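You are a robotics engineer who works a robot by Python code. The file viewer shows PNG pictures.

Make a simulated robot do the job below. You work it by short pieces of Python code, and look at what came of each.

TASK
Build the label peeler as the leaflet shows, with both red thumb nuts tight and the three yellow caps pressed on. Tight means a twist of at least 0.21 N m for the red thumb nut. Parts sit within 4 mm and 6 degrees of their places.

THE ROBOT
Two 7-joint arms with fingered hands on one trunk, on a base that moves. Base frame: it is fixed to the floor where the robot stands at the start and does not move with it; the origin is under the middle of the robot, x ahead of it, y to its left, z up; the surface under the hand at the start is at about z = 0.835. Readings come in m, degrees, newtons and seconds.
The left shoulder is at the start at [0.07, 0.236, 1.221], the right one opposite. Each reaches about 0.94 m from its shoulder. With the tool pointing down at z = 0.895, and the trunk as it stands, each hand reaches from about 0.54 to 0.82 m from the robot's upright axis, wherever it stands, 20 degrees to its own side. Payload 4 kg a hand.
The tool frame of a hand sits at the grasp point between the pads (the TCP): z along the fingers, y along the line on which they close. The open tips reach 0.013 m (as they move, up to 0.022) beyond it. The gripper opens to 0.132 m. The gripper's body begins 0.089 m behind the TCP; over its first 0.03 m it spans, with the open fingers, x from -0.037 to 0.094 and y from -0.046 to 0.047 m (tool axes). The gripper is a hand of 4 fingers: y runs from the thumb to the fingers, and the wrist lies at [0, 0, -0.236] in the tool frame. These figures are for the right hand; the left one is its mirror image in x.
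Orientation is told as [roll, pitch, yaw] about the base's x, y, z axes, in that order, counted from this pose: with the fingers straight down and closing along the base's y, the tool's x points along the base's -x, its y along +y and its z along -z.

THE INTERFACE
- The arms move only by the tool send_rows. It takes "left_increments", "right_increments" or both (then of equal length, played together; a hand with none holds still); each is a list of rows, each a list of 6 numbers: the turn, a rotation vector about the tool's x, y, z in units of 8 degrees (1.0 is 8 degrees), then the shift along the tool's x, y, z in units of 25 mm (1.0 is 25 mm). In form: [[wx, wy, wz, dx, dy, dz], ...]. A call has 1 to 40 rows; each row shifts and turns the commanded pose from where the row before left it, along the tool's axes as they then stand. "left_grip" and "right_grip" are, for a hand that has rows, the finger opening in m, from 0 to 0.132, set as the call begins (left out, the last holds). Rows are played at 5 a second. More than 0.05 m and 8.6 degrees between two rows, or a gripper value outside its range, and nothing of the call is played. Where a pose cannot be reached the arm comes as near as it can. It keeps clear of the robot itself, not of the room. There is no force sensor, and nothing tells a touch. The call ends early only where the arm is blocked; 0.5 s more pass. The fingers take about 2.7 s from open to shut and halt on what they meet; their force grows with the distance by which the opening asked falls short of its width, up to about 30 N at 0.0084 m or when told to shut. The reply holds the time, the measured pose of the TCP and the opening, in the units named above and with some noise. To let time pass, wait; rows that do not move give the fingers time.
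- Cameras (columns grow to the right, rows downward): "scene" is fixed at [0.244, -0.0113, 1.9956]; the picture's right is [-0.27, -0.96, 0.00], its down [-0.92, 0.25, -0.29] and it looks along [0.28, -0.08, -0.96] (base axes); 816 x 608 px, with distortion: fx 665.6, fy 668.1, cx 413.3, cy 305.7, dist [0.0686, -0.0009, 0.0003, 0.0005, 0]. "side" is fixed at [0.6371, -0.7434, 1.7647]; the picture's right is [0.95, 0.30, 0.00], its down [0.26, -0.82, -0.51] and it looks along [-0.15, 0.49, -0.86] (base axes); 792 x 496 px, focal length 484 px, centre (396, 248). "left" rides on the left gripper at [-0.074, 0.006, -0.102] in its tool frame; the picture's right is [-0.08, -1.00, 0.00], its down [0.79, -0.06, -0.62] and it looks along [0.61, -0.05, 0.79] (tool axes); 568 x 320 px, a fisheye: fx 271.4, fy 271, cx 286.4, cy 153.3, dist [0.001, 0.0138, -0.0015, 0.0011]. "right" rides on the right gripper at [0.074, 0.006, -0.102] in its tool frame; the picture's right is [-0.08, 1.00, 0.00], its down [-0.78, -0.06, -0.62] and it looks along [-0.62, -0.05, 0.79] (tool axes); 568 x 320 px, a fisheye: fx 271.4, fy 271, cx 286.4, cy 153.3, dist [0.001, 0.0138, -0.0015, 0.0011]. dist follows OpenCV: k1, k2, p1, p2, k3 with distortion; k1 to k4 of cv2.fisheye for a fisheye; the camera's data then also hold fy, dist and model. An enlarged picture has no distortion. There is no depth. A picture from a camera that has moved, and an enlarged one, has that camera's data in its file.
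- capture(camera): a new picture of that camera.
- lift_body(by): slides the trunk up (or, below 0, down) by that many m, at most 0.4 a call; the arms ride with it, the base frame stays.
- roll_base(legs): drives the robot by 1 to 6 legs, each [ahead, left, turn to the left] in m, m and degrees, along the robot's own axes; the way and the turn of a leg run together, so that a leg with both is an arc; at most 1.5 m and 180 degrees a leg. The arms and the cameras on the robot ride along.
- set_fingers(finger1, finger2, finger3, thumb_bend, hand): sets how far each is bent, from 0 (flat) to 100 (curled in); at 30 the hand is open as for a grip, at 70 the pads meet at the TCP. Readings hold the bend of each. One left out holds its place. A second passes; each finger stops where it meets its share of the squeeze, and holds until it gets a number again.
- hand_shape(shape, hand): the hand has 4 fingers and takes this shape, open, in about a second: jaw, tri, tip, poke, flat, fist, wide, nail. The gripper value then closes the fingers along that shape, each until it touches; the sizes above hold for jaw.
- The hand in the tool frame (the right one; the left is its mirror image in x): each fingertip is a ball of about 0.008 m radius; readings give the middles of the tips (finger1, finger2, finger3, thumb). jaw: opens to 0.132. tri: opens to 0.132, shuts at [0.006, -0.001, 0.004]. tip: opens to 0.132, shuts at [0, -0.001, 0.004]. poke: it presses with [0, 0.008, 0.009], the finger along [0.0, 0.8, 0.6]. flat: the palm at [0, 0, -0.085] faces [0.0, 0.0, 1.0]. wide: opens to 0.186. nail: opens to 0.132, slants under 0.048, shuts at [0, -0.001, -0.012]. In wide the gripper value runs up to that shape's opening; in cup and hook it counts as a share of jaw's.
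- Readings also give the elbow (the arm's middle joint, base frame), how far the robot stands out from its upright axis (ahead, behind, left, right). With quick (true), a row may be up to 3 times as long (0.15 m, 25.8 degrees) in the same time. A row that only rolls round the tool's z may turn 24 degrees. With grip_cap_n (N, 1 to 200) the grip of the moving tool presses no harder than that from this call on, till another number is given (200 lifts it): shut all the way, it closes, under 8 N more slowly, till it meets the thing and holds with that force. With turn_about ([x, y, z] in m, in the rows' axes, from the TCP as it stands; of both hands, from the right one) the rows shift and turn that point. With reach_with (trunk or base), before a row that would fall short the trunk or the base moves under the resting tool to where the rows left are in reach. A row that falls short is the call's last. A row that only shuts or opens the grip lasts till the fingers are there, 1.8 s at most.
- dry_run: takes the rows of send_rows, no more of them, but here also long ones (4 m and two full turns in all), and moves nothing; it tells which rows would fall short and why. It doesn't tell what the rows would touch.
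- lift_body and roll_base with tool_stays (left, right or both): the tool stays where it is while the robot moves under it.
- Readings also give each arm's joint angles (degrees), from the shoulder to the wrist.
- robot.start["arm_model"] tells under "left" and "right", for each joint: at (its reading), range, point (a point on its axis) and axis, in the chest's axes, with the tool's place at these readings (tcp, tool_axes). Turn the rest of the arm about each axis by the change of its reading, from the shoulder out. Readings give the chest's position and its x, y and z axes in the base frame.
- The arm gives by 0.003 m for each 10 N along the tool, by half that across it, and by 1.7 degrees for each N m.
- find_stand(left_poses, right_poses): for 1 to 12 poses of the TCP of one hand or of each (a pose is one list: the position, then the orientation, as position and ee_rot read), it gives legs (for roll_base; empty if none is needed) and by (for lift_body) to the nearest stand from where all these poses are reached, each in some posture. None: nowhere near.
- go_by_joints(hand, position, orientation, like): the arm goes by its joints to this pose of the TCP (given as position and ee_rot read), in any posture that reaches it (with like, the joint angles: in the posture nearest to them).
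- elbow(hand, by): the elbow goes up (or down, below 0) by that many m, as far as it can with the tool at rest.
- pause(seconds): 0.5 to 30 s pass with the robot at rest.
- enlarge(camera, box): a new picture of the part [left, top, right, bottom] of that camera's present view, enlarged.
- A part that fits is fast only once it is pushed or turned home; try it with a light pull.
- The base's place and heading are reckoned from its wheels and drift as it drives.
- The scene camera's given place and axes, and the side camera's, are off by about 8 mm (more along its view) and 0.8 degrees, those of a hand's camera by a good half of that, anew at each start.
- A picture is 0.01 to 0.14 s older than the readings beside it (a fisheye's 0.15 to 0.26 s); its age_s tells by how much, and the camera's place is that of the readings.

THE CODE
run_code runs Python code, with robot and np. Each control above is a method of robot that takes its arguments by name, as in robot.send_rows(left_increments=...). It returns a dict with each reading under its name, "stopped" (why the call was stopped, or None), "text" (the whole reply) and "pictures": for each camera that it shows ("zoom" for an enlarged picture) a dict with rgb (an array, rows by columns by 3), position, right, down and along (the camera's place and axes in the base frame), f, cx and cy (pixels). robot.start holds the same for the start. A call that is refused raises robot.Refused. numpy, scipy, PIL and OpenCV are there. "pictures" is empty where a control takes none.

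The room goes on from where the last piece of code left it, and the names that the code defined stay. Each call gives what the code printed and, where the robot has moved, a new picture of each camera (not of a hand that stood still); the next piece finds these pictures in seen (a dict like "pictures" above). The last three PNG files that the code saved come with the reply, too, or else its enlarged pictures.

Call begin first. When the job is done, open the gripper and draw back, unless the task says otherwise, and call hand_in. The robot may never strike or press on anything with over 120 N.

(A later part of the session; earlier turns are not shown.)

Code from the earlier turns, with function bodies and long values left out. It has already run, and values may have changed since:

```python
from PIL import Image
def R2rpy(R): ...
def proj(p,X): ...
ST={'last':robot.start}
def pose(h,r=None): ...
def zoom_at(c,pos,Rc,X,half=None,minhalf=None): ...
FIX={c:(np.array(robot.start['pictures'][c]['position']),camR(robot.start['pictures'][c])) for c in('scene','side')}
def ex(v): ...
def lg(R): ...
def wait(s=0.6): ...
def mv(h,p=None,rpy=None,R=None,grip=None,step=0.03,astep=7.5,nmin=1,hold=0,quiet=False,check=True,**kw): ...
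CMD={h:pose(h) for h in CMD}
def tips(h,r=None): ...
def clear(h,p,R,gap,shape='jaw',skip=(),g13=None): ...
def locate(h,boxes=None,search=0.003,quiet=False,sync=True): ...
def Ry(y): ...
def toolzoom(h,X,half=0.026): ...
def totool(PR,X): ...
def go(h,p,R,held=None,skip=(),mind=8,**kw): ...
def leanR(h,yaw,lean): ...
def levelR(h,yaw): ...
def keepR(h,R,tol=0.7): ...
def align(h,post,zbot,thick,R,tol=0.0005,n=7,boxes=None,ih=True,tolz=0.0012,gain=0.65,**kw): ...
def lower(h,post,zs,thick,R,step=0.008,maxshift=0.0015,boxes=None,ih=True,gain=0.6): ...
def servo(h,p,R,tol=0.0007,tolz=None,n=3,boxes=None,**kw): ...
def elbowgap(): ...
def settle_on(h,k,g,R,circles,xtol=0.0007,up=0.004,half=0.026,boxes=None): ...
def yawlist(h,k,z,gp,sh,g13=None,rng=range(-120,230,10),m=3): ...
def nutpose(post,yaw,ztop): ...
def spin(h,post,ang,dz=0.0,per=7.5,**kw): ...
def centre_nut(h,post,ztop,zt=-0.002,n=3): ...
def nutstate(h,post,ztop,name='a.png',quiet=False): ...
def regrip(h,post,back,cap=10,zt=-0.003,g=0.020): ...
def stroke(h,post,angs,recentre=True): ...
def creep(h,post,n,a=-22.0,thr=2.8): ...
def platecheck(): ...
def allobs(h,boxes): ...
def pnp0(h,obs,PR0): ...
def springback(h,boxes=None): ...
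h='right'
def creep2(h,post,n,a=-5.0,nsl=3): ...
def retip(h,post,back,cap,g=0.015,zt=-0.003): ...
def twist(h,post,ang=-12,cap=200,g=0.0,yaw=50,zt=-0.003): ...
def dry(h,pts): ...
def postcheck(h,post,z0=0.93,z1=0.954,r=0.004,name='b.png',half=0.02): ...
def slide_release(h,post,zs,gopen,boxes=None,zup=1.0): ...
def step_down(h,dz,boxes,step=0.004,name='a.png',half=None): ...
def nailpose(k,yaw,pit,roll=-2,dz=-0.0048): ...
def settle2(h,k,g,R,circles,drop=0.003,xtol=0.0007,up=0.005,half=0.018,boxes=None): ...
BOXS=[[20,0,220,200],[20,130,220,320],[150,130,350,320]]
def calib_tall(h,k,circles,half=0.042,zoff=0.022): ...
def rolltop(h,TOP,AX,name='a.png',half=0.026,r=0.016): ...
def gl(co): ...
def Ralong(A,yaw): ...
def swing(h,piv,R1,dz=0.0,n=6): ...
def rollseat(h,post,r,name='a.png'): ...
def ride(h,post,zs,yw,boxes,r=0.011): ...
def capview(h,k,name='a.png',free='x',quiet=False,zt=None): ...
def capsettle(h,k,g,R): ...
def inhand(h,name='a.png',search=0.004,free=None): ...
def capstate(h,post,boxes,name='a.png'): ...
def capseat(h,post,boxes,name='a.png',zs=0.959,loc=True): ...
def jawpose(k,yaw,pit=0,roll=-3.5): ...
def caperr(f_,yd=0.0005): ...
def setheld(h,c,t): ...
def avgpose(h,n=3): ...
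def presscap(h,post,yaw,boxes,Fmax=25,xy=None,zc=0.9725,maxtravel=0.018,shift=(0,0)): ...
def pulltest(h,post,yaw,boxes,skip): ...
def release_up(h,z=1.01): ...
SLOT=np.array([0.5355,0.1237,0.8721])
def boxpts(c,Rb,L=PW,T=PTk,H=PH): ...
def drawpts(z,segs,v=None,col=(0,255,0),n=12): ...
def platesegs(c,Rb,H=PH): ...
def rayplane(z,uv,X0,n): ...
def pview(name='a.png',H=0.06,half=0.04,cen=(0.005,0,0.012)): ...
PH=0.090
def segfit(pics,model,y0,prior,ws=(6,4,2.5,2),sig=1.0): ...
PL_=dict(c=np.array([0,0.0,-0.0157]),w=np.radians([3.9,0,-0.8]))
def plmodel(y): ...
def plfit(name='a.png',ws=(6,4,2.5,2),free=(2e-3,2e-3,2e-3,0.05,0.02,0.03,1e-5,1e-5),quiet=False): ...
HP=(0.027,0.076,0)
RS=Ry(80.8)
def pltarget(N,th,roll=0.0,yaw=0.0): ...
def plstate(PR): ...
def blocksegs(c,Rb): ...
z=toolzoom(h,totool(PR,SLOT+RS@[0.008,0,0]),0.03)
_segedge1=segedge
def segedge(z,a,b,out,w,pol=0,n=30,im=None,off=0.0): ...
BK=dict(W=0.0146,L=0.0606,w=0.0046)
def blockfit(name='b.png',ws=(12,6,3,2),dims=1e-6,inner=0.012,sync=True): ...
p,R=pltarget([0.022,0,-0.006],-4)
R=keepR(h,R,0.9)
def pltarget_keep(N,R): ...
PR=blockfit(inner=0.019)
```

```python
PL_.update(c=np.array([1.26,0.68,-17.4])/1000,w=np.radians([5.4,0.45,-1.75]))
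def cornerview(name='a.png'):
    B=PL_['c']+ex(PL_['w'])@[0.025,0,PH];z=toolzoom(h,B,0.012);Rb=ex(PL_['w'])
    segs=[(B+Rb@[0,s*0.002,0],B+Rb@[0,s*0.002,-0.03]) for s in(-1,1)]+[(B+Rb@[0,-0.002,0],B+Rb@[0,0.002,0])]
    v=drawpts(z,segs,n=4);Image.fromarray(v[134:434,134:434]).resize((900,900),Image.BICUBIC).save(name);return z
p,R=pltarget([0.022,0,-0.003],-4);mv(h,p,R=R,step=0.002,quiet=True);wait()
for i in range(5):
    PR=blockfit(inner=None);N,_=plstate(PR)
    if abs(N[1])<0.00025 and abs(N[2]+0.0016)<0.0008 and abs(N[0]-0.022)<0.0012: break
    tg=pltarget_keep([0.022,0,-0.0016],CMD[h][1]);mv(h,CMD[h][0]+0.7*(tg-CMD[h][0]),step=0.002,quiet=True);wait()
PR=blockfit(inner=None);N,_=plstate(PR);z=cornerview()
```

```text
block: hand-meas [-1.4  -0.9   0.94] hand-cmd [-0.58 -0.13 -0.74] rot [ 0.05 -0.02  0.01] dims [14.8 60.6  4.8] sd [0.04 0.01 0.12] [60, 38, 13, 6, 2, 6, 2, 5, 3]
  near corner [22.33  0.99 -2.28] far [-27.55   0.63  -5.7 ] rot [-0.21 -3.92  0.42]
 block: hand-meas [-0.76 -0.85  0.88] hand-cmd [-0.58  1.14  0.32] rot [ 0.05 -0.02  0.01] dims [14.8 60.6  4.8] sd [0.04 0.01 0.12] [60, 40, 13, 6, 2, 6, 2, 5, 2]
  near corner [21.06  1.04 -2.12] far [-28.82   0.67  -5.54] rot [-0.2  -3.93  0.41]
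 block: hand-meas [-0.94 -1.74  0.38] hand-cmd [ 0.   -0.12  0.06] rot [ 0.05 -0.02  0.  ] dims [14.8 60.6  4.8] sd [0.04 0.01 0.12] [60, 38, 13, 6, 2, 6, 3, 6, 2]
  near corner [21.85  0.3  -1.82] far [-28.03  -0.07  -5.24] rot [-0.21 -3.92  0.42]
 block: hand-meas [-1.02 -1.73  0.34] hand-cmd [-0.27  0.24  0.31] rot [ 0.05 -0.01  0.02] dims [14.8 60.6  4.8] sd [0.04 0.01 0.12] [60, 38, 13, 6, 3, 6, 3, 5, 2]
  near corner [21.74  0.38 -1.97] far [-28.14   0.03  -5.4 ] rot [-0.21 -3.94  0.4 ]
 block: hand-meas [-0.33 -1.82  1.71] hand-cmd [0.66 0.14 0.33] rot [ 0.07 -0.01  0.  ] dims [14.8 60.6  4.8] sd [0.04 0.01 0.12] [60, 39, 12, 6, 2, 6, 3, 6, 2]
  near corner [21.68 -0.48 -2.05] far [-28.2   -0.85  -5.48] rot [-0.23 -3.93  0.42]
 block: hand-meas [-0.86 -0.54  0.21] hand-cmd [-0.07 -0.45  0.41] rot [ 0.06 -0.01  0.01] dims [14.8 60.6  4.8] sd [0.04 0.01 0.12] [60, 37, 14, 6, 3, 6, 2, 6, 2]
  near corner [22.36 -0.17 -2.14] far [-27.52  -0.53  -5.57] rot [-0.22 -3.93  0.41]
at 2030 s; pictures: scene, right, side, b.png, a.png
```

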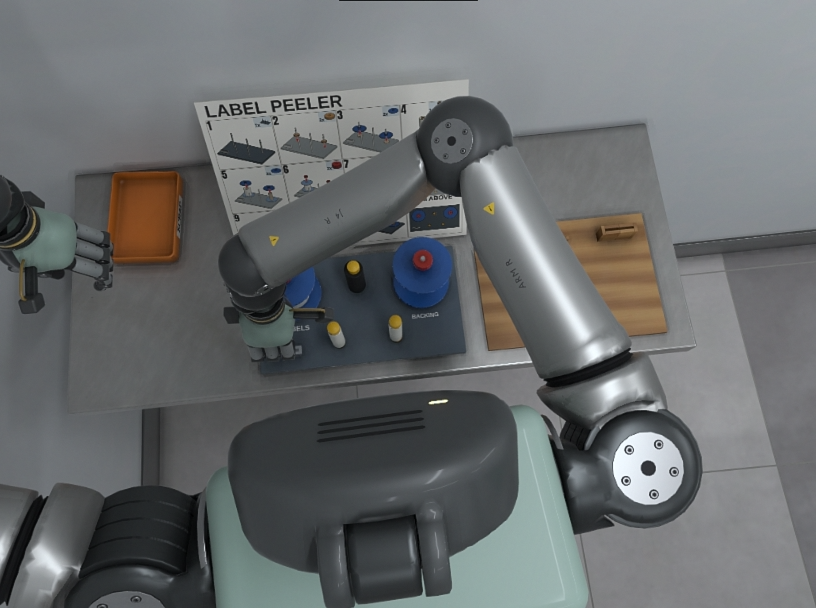

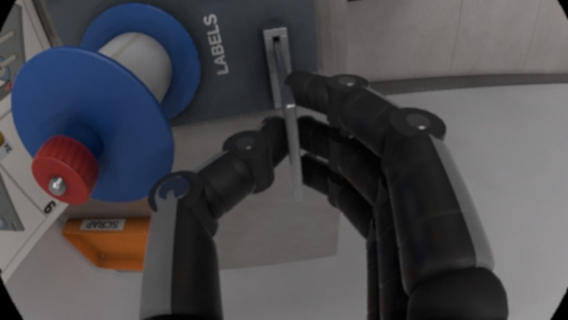

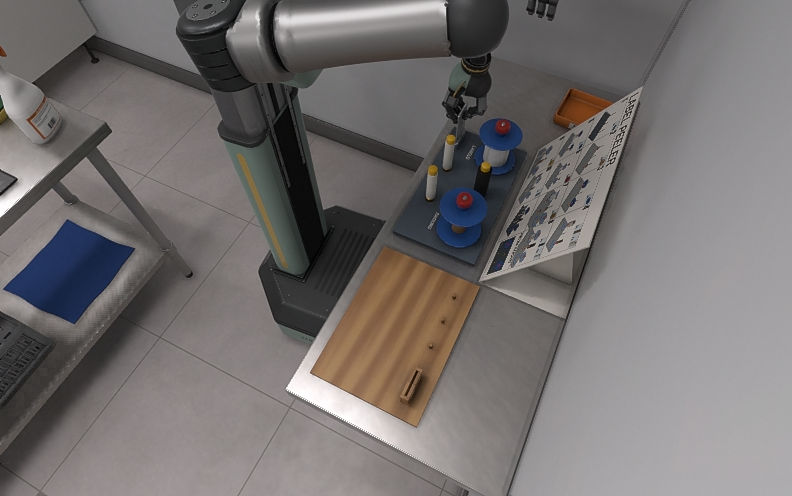

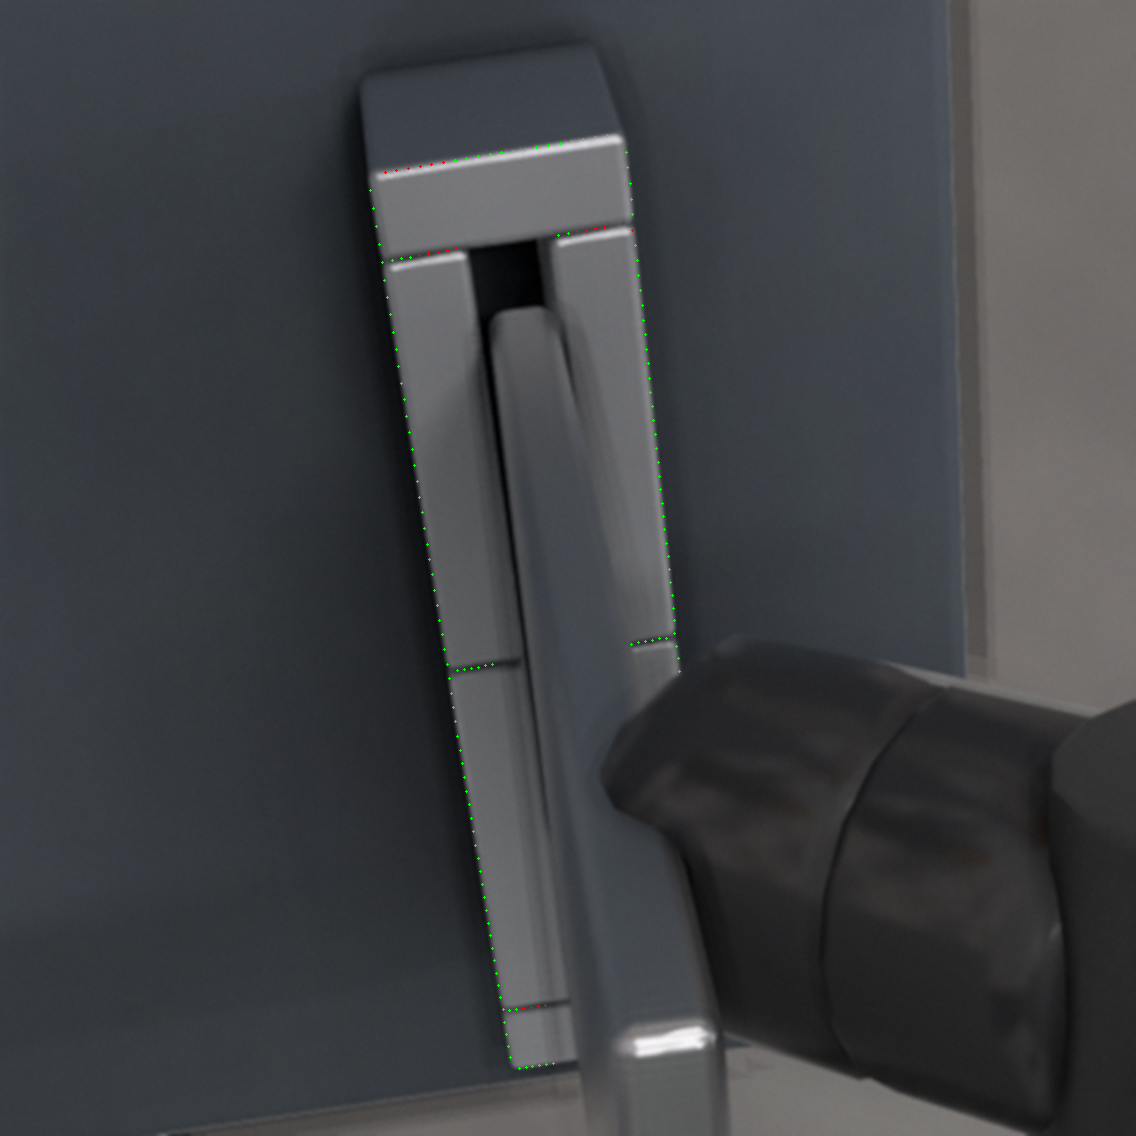

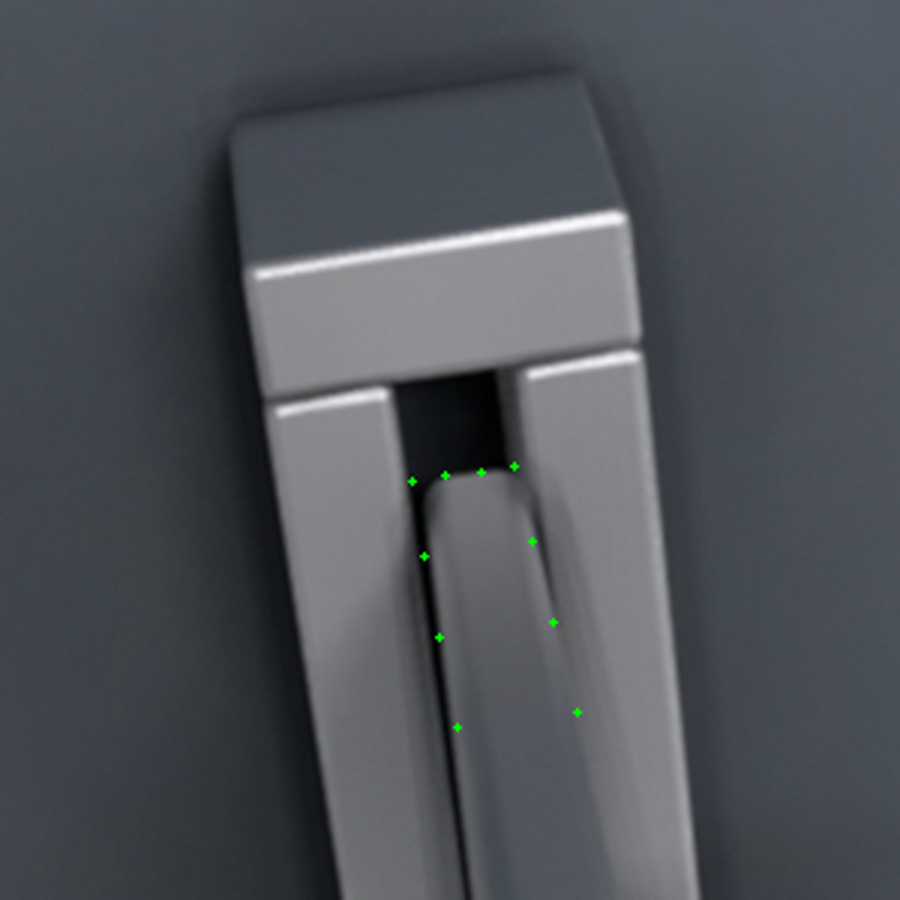

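```python
tips(h);plfit(ws=(5,3,2));plstate(ST[h])
z2=zoom_at('side',*FIX['side'],SLOT+[0,0,0.04],half=0.06);PR=ST[h]
Image.fromarray(drawpts(z2,platesegs(PR[0]+PR[1]@PL_['c'],PR[1]@ex(PL_['w']),PH),n=4)).save('b.png')
```

```text
jaw gap 0.0002 bend [71.0, 71.0, 71.0, 71.0] [[23.3, 5.3, 5.1], [0.2, 5.1, 5.1], [-23.1, 5.8, 4.7], [-0.5, -7.6, 3.2]]
 plate top [  1.21   0.06 -16.95] rot [ 5.12  0.53 -1.2 ] near bottom [26.94 -8.49 72.44] moved [0.12 0.07 0.47] ycam -3.9 [13, 14, 35, 31, 8, 8, 8]
  near corner [22.44 -0.05 -1.67] far [-27.44  -0.89  -5.01] rot [-0.52 -3.83  0.95]
at 2030 s; pictures: a.png, b.png
```

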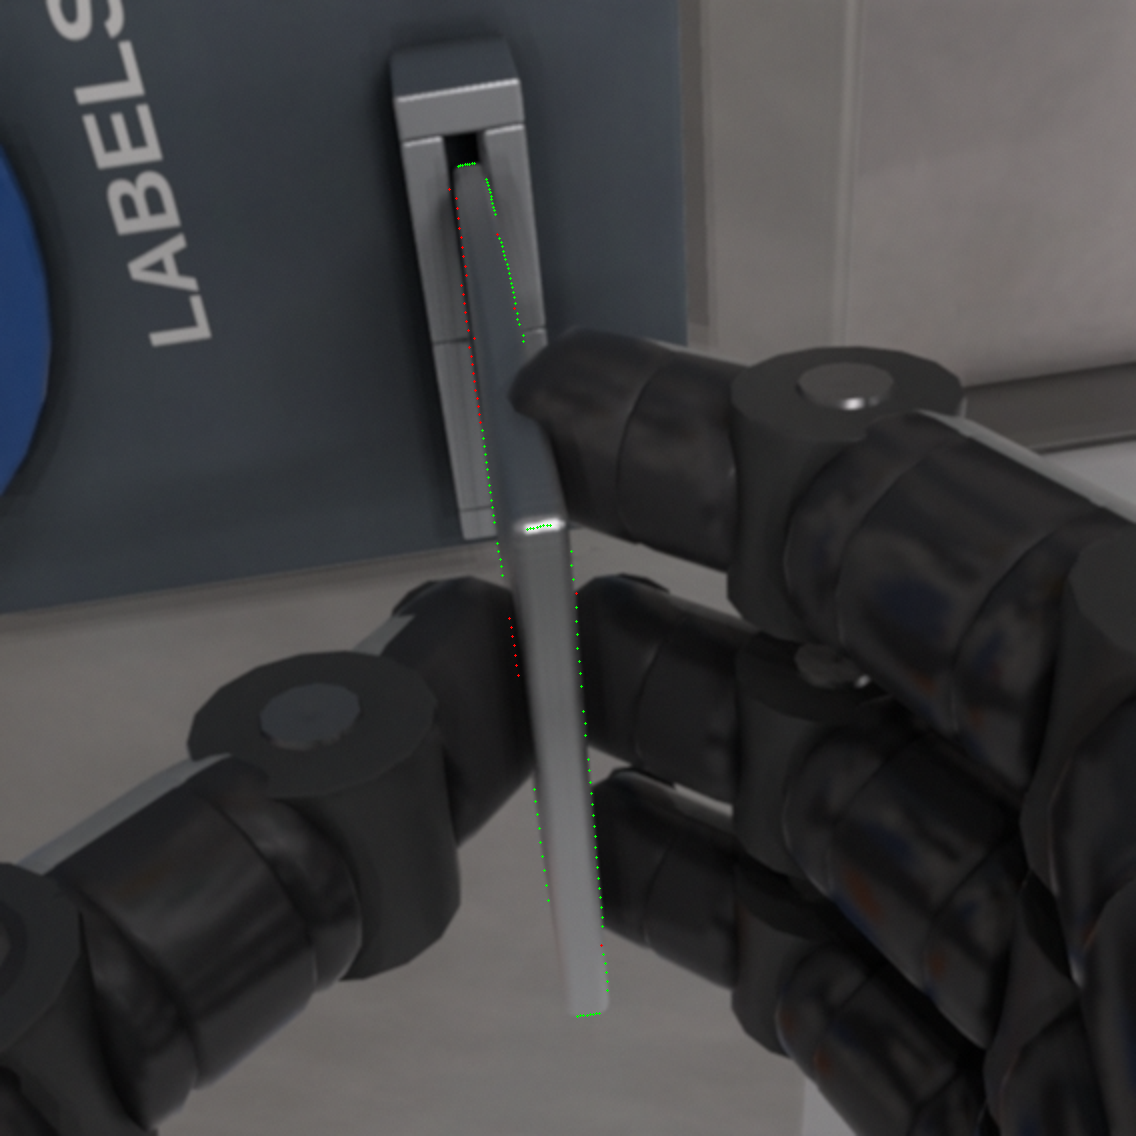

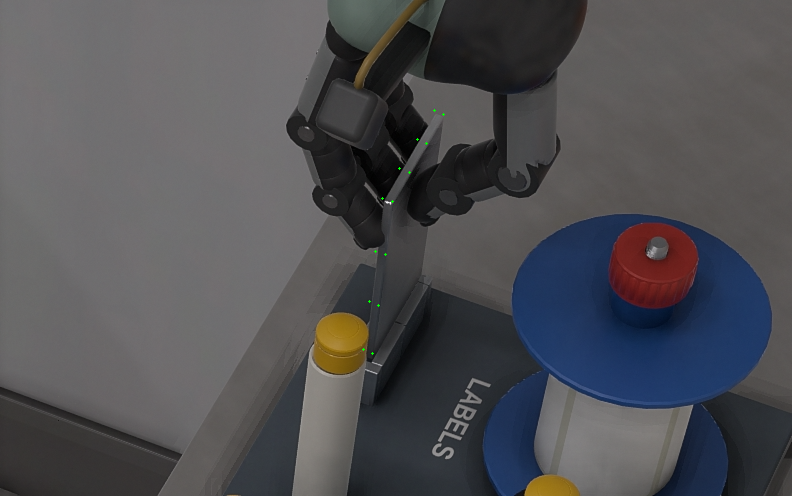

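```python
mv(h,CMD[h][0]+RS@[0.001,-0.0001,0.0035],step=0.0018,quiet=True);wait()
PR=blockfit(inner=None);tips(h);plfit('c.png',ws=(6,3,2));plstate(PR);z=cornerview()
```

```text
block: hand-meas [-0.48 -1.12  1.55] hand-cmd [-0.56 -0.28  1.85] rot [ 0.04 -0.01 -0.  ] dims [14.8 60.6  4.8] sd [0.04 0.01 0.12] [60, 35, 10, 6, 3, 6, 2, 5, 2]
jaw gap 0.0002 bend [71.0, 71.0, 71.0, 71.0] [[23.3, 5.3, 5.1], [0.2, 5.1, 5.1], [-23.1, 5.8, 4.7], [-0.9, -7.5, 1.8]]
 plate top [  2.37   0.3  -18.42] rot [ 5.51 -0.13 -1.31] near bottom [27.07 -8.92 71.19] moved [ 0.12 -0.43 -1.24] ycam -4.5 [31, 12, 33, 26, 8, 1, 8]
  near corner [23.91 -0.2  -1.16] far [-25.93  -0.98  -5.16] rot [-0.09 -4.59  0.89]
at 2031 s; pictures: scene, side, b.png, c.png, a.png
```

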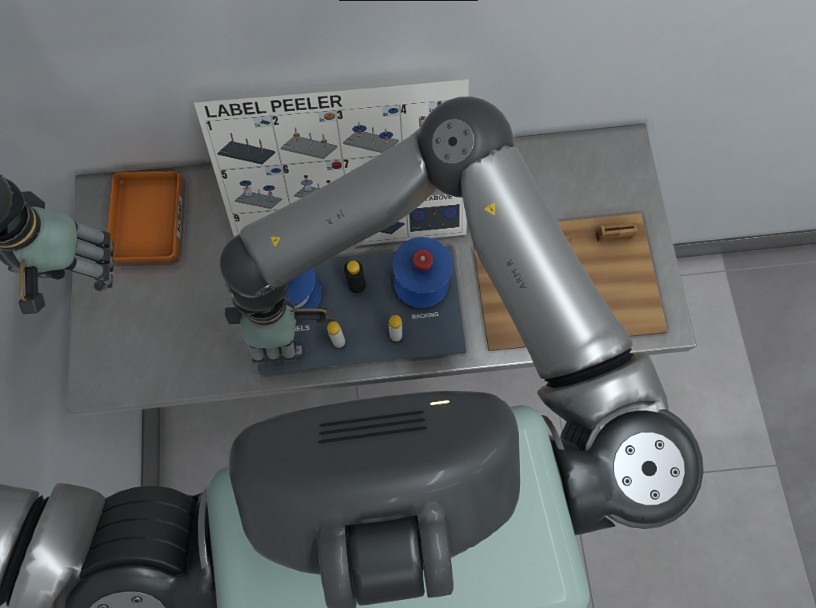

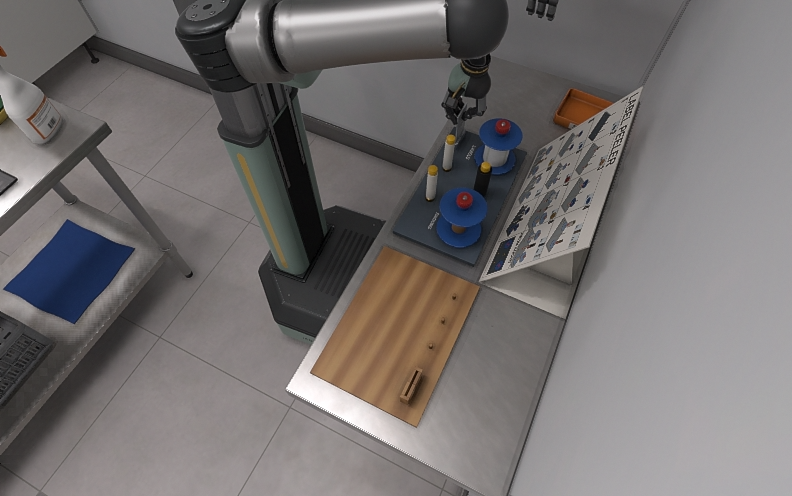

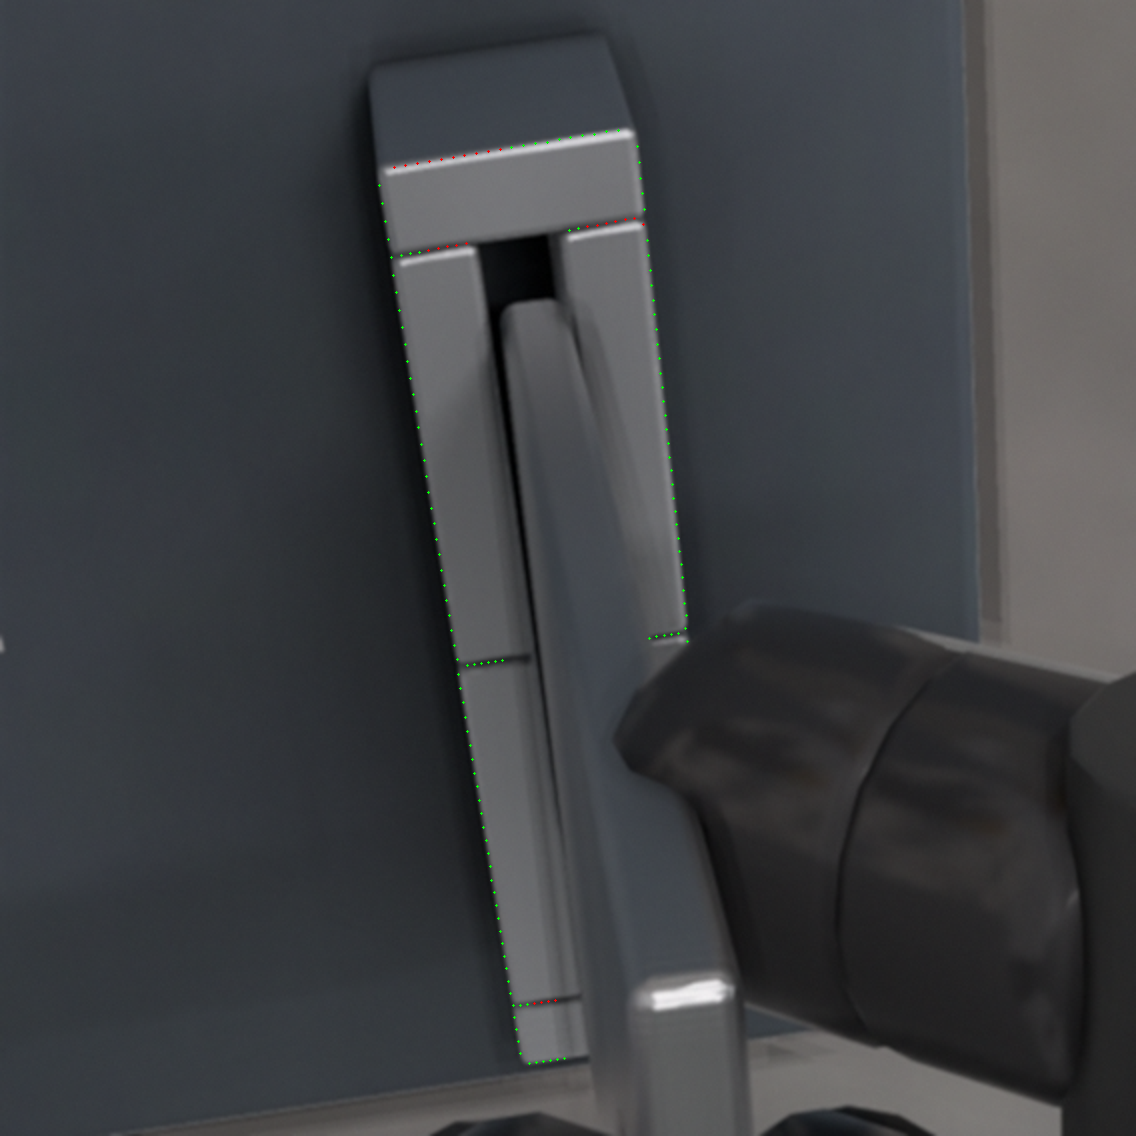

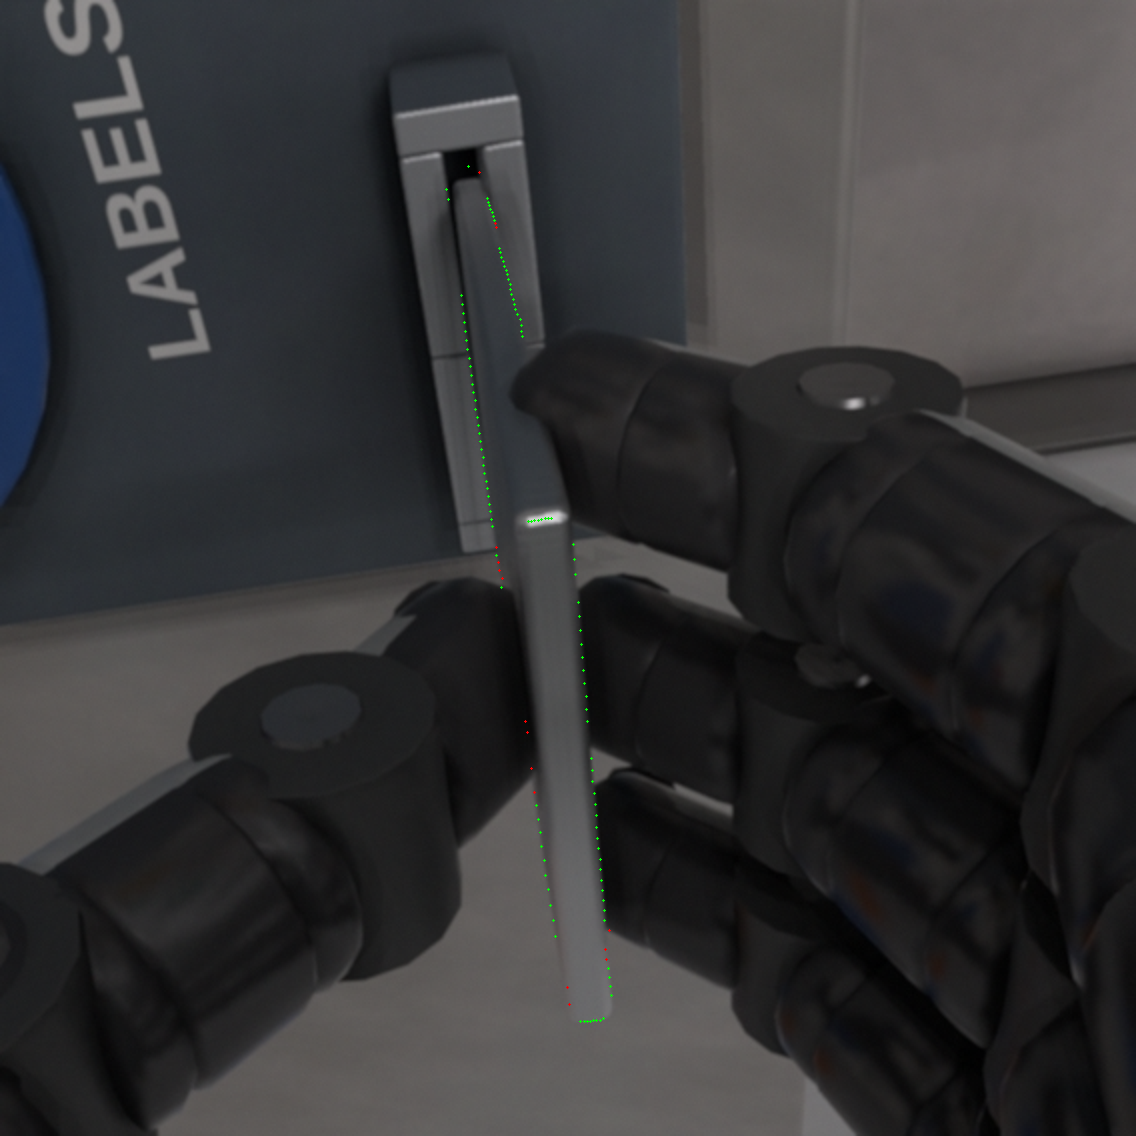

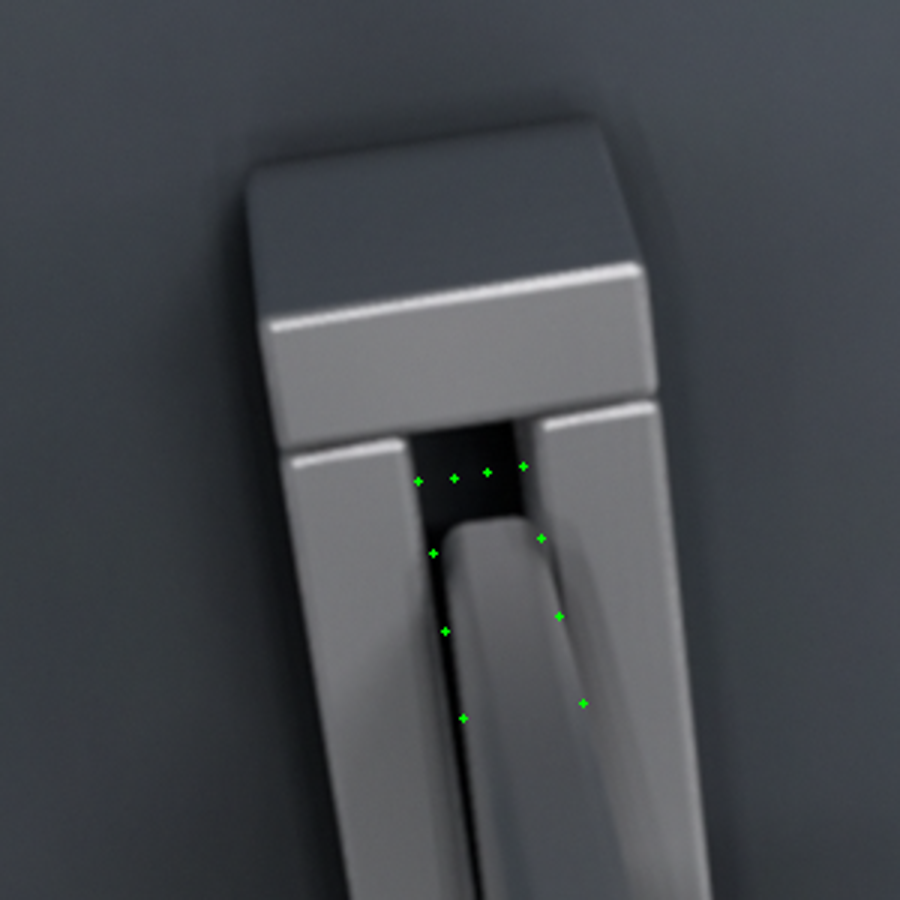

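```python
z2=zoom_at('side',*FIX['side'],SLOT+[0,0,0.005],half=0.02);print(z2['f'],z2['rgb'].shape)
u=proj(z2,SLOT).astype(int);Image.fromarray(z2['rgb'][u[1]-110:u[1]+90,u[0]-100:u[0]+100]).resize((1000,1000),Image.BICUBIC).save('a.png')
z3=zoom_at('scene',*FIX['scene'],SLOT+[0,0,0.005],half=0.02)
u=proj(z3,SLOT).astype(int);Image.fromarray(z3['rgb'][u[1]-110:u[1]+70,u[0]-150:u[0]+150]).resize((1200,720),Image.BICUBIC).save('b.png')
```

```text
2893.5 (496, 792, 3)
at 2031 s; pictures: a.png, b.png
```

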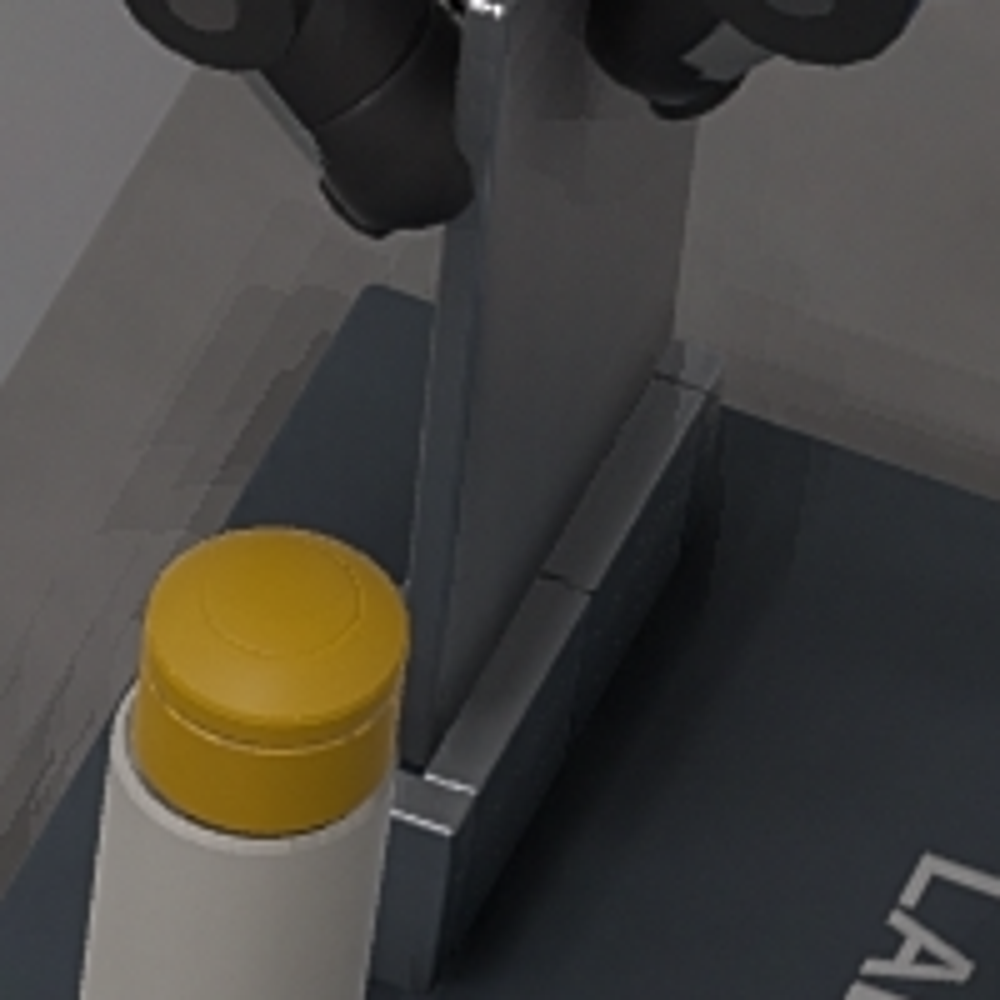

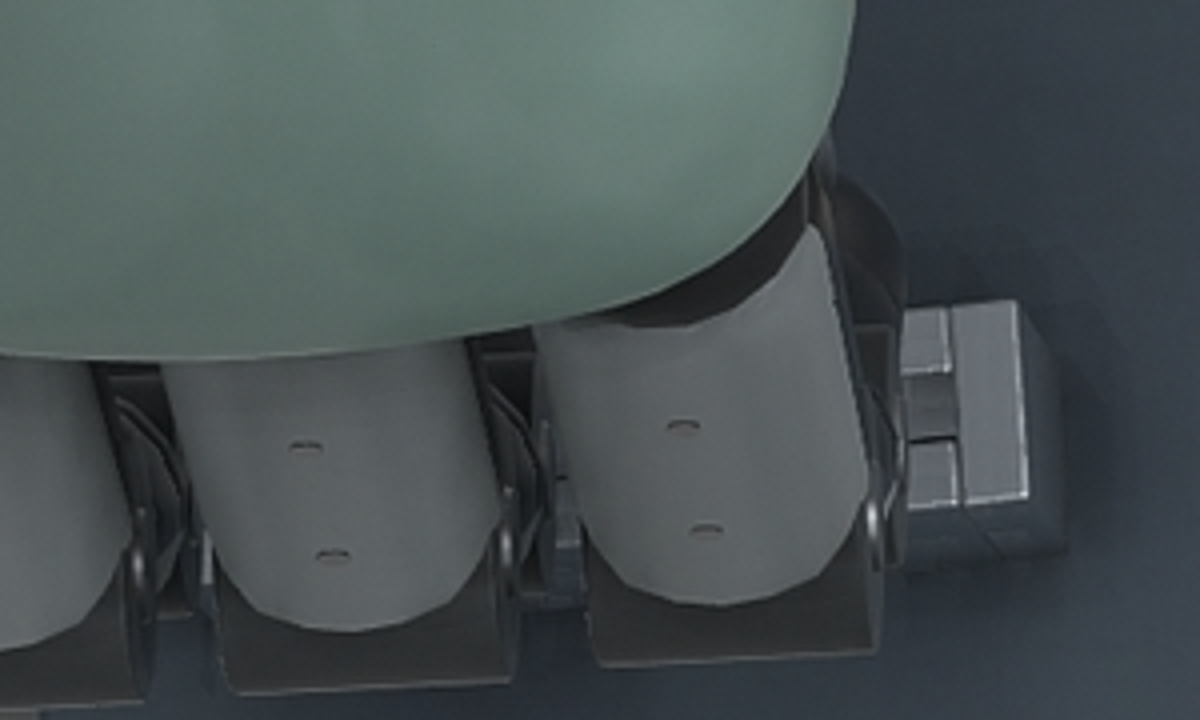

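```python
save_=(PL_['c'].copy(),PL_['w'].copy())
for H_ in(0.090,0.094,0.096,0.100):
    PH=H_;PL_['c']=save_[0].copy();PL_['w']=save_[1]+np.radians([0,-1.1-(H_-0.09)*160,0])
    plfit('c.png',ws=(8,4,2));plstate(ST[h])
PR=ST[h]
```

```text
plate top [  1.76   0.29 -17.55] rot [ 5.44 -0.86 -1.14] near bottom [25.32 -8.74 72.38] moved [-0.02  0.18  0.73] ycam -4.7 [17, 13, 34, 29, 8, 8, 8]
  near corner [22.07  0.02 -0.13] far [-27.71  -0.94  -4.76] rot [-0.16 -5.31  1.1 ]
 plate top [  1.36   0.29 -16.99] rot [ 5.4  -1.35 -1.07] near bottom [24.06 -9.03 77.13] moved [-0.13  0.28  1.25] ycam -4.8 [16, 15, 35, 30, 8, 8, 8]
  near corner [20.44  0.15  4.51] far [-29.29  -0.9   -0.54] rot [-0.2  -5.8   1.19]
 plate top [  1.18   0.29 -16.75] rot [ 5.38 -1.58 -1.05] near bottom [23.44 -9.17 79.46] moved [-0.14  0.32  1.47] ycam -4.8 [15, 16, 34, 27, 8, 8, 8]
  near corner [19.65  0.21  6.79] far [-30.07  -0.87   1.54] rot [-0.21 -6.03  1.22]
 plate top [  0.83   0.29 -16.24] rot [ 5.3  -2.02 -0.99] near bottom [22.21 -9.4  84.13] moved [-0.09  0.48  1.93] ycam -4.9 [21, 19, 35, 28, 8, 8, 8]
  near corner [18.05  0.39 11.35] far [-31.62  -0.75   5.72] rot [-0.28 -6.47  1.29]
at 2031 s; pictures: c.png
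```

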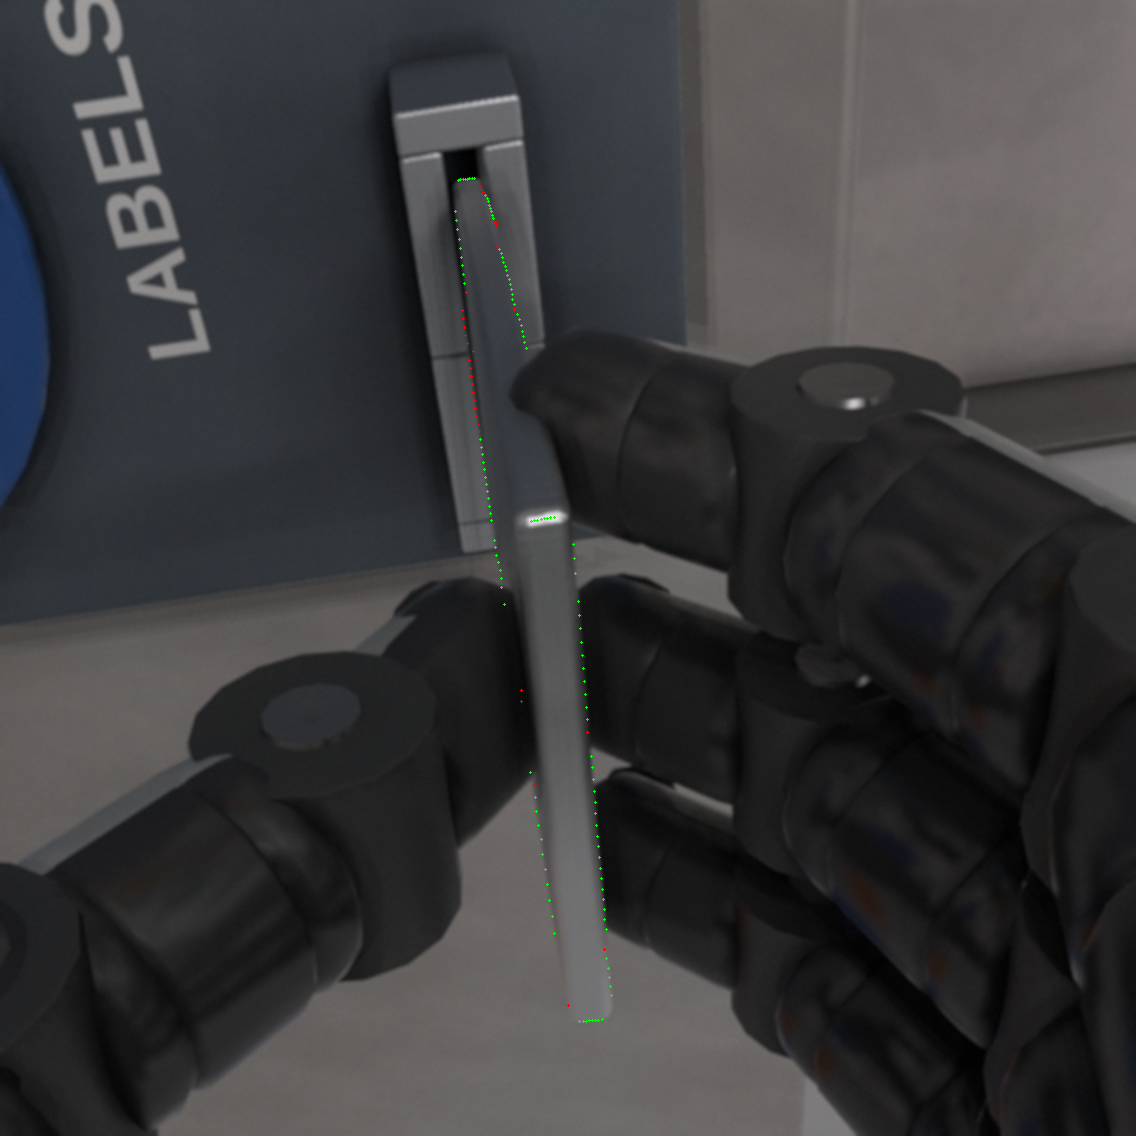

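```python
PH=0.094;PL_['c']=np.array([1.36,0.29,-16.99])/1000;PL_['w']=np.radians([5.4,-1.35,-1.3])
mv(h,CMD[h][0]+RS@[0.0005,-0.0001,-0.0026],step=0.0014,quiet=True)
mv(h,CMD[h][0]+RS@[0.004,0,0],step=0.001,quiet=True);wait()
PR=blockfit(inner=None);tips(h);plfit('c.png',ws=(8,4,2));plstate(PR);z=cornerview()
```

```text
block: hand-meas [-1.29 -0.97  0.44] hand-cmd [ 0.51  0.7  -2.12] rot [0.03 0.03 0.06] dims [14.8 60.6  4.8] sd [0.05 0.01 0.13] [60, 30, 13, 6, 3, 6, 2, 0, 0]
jaw gap 0.0002 bend [71.0, 71.0, 71.0, 71.0] [[23.3, 5.3, 5.1], [0.2, 5.1, 5.1], [-22.6, 5.9, 3.5], [-0.5, -8.5, 3.5]]
 plate top [  1.52  -0.   -16.7 ] rot [ 4.99 -1.37 -1.27] near bottom [24.16 -8.73 77.49] moved [0.13 0.39 0.36] ycam -3.7 [28, 9, 30, 10, 8, 8, 8]
  near corner [24.32 -0.18  4.34] far [-25.42  -1.01  -0.69] rot [-0.49 -5.78  0.92]
at 2034 s; pictures: scene, right, side, b.png, c.png, a.png
```

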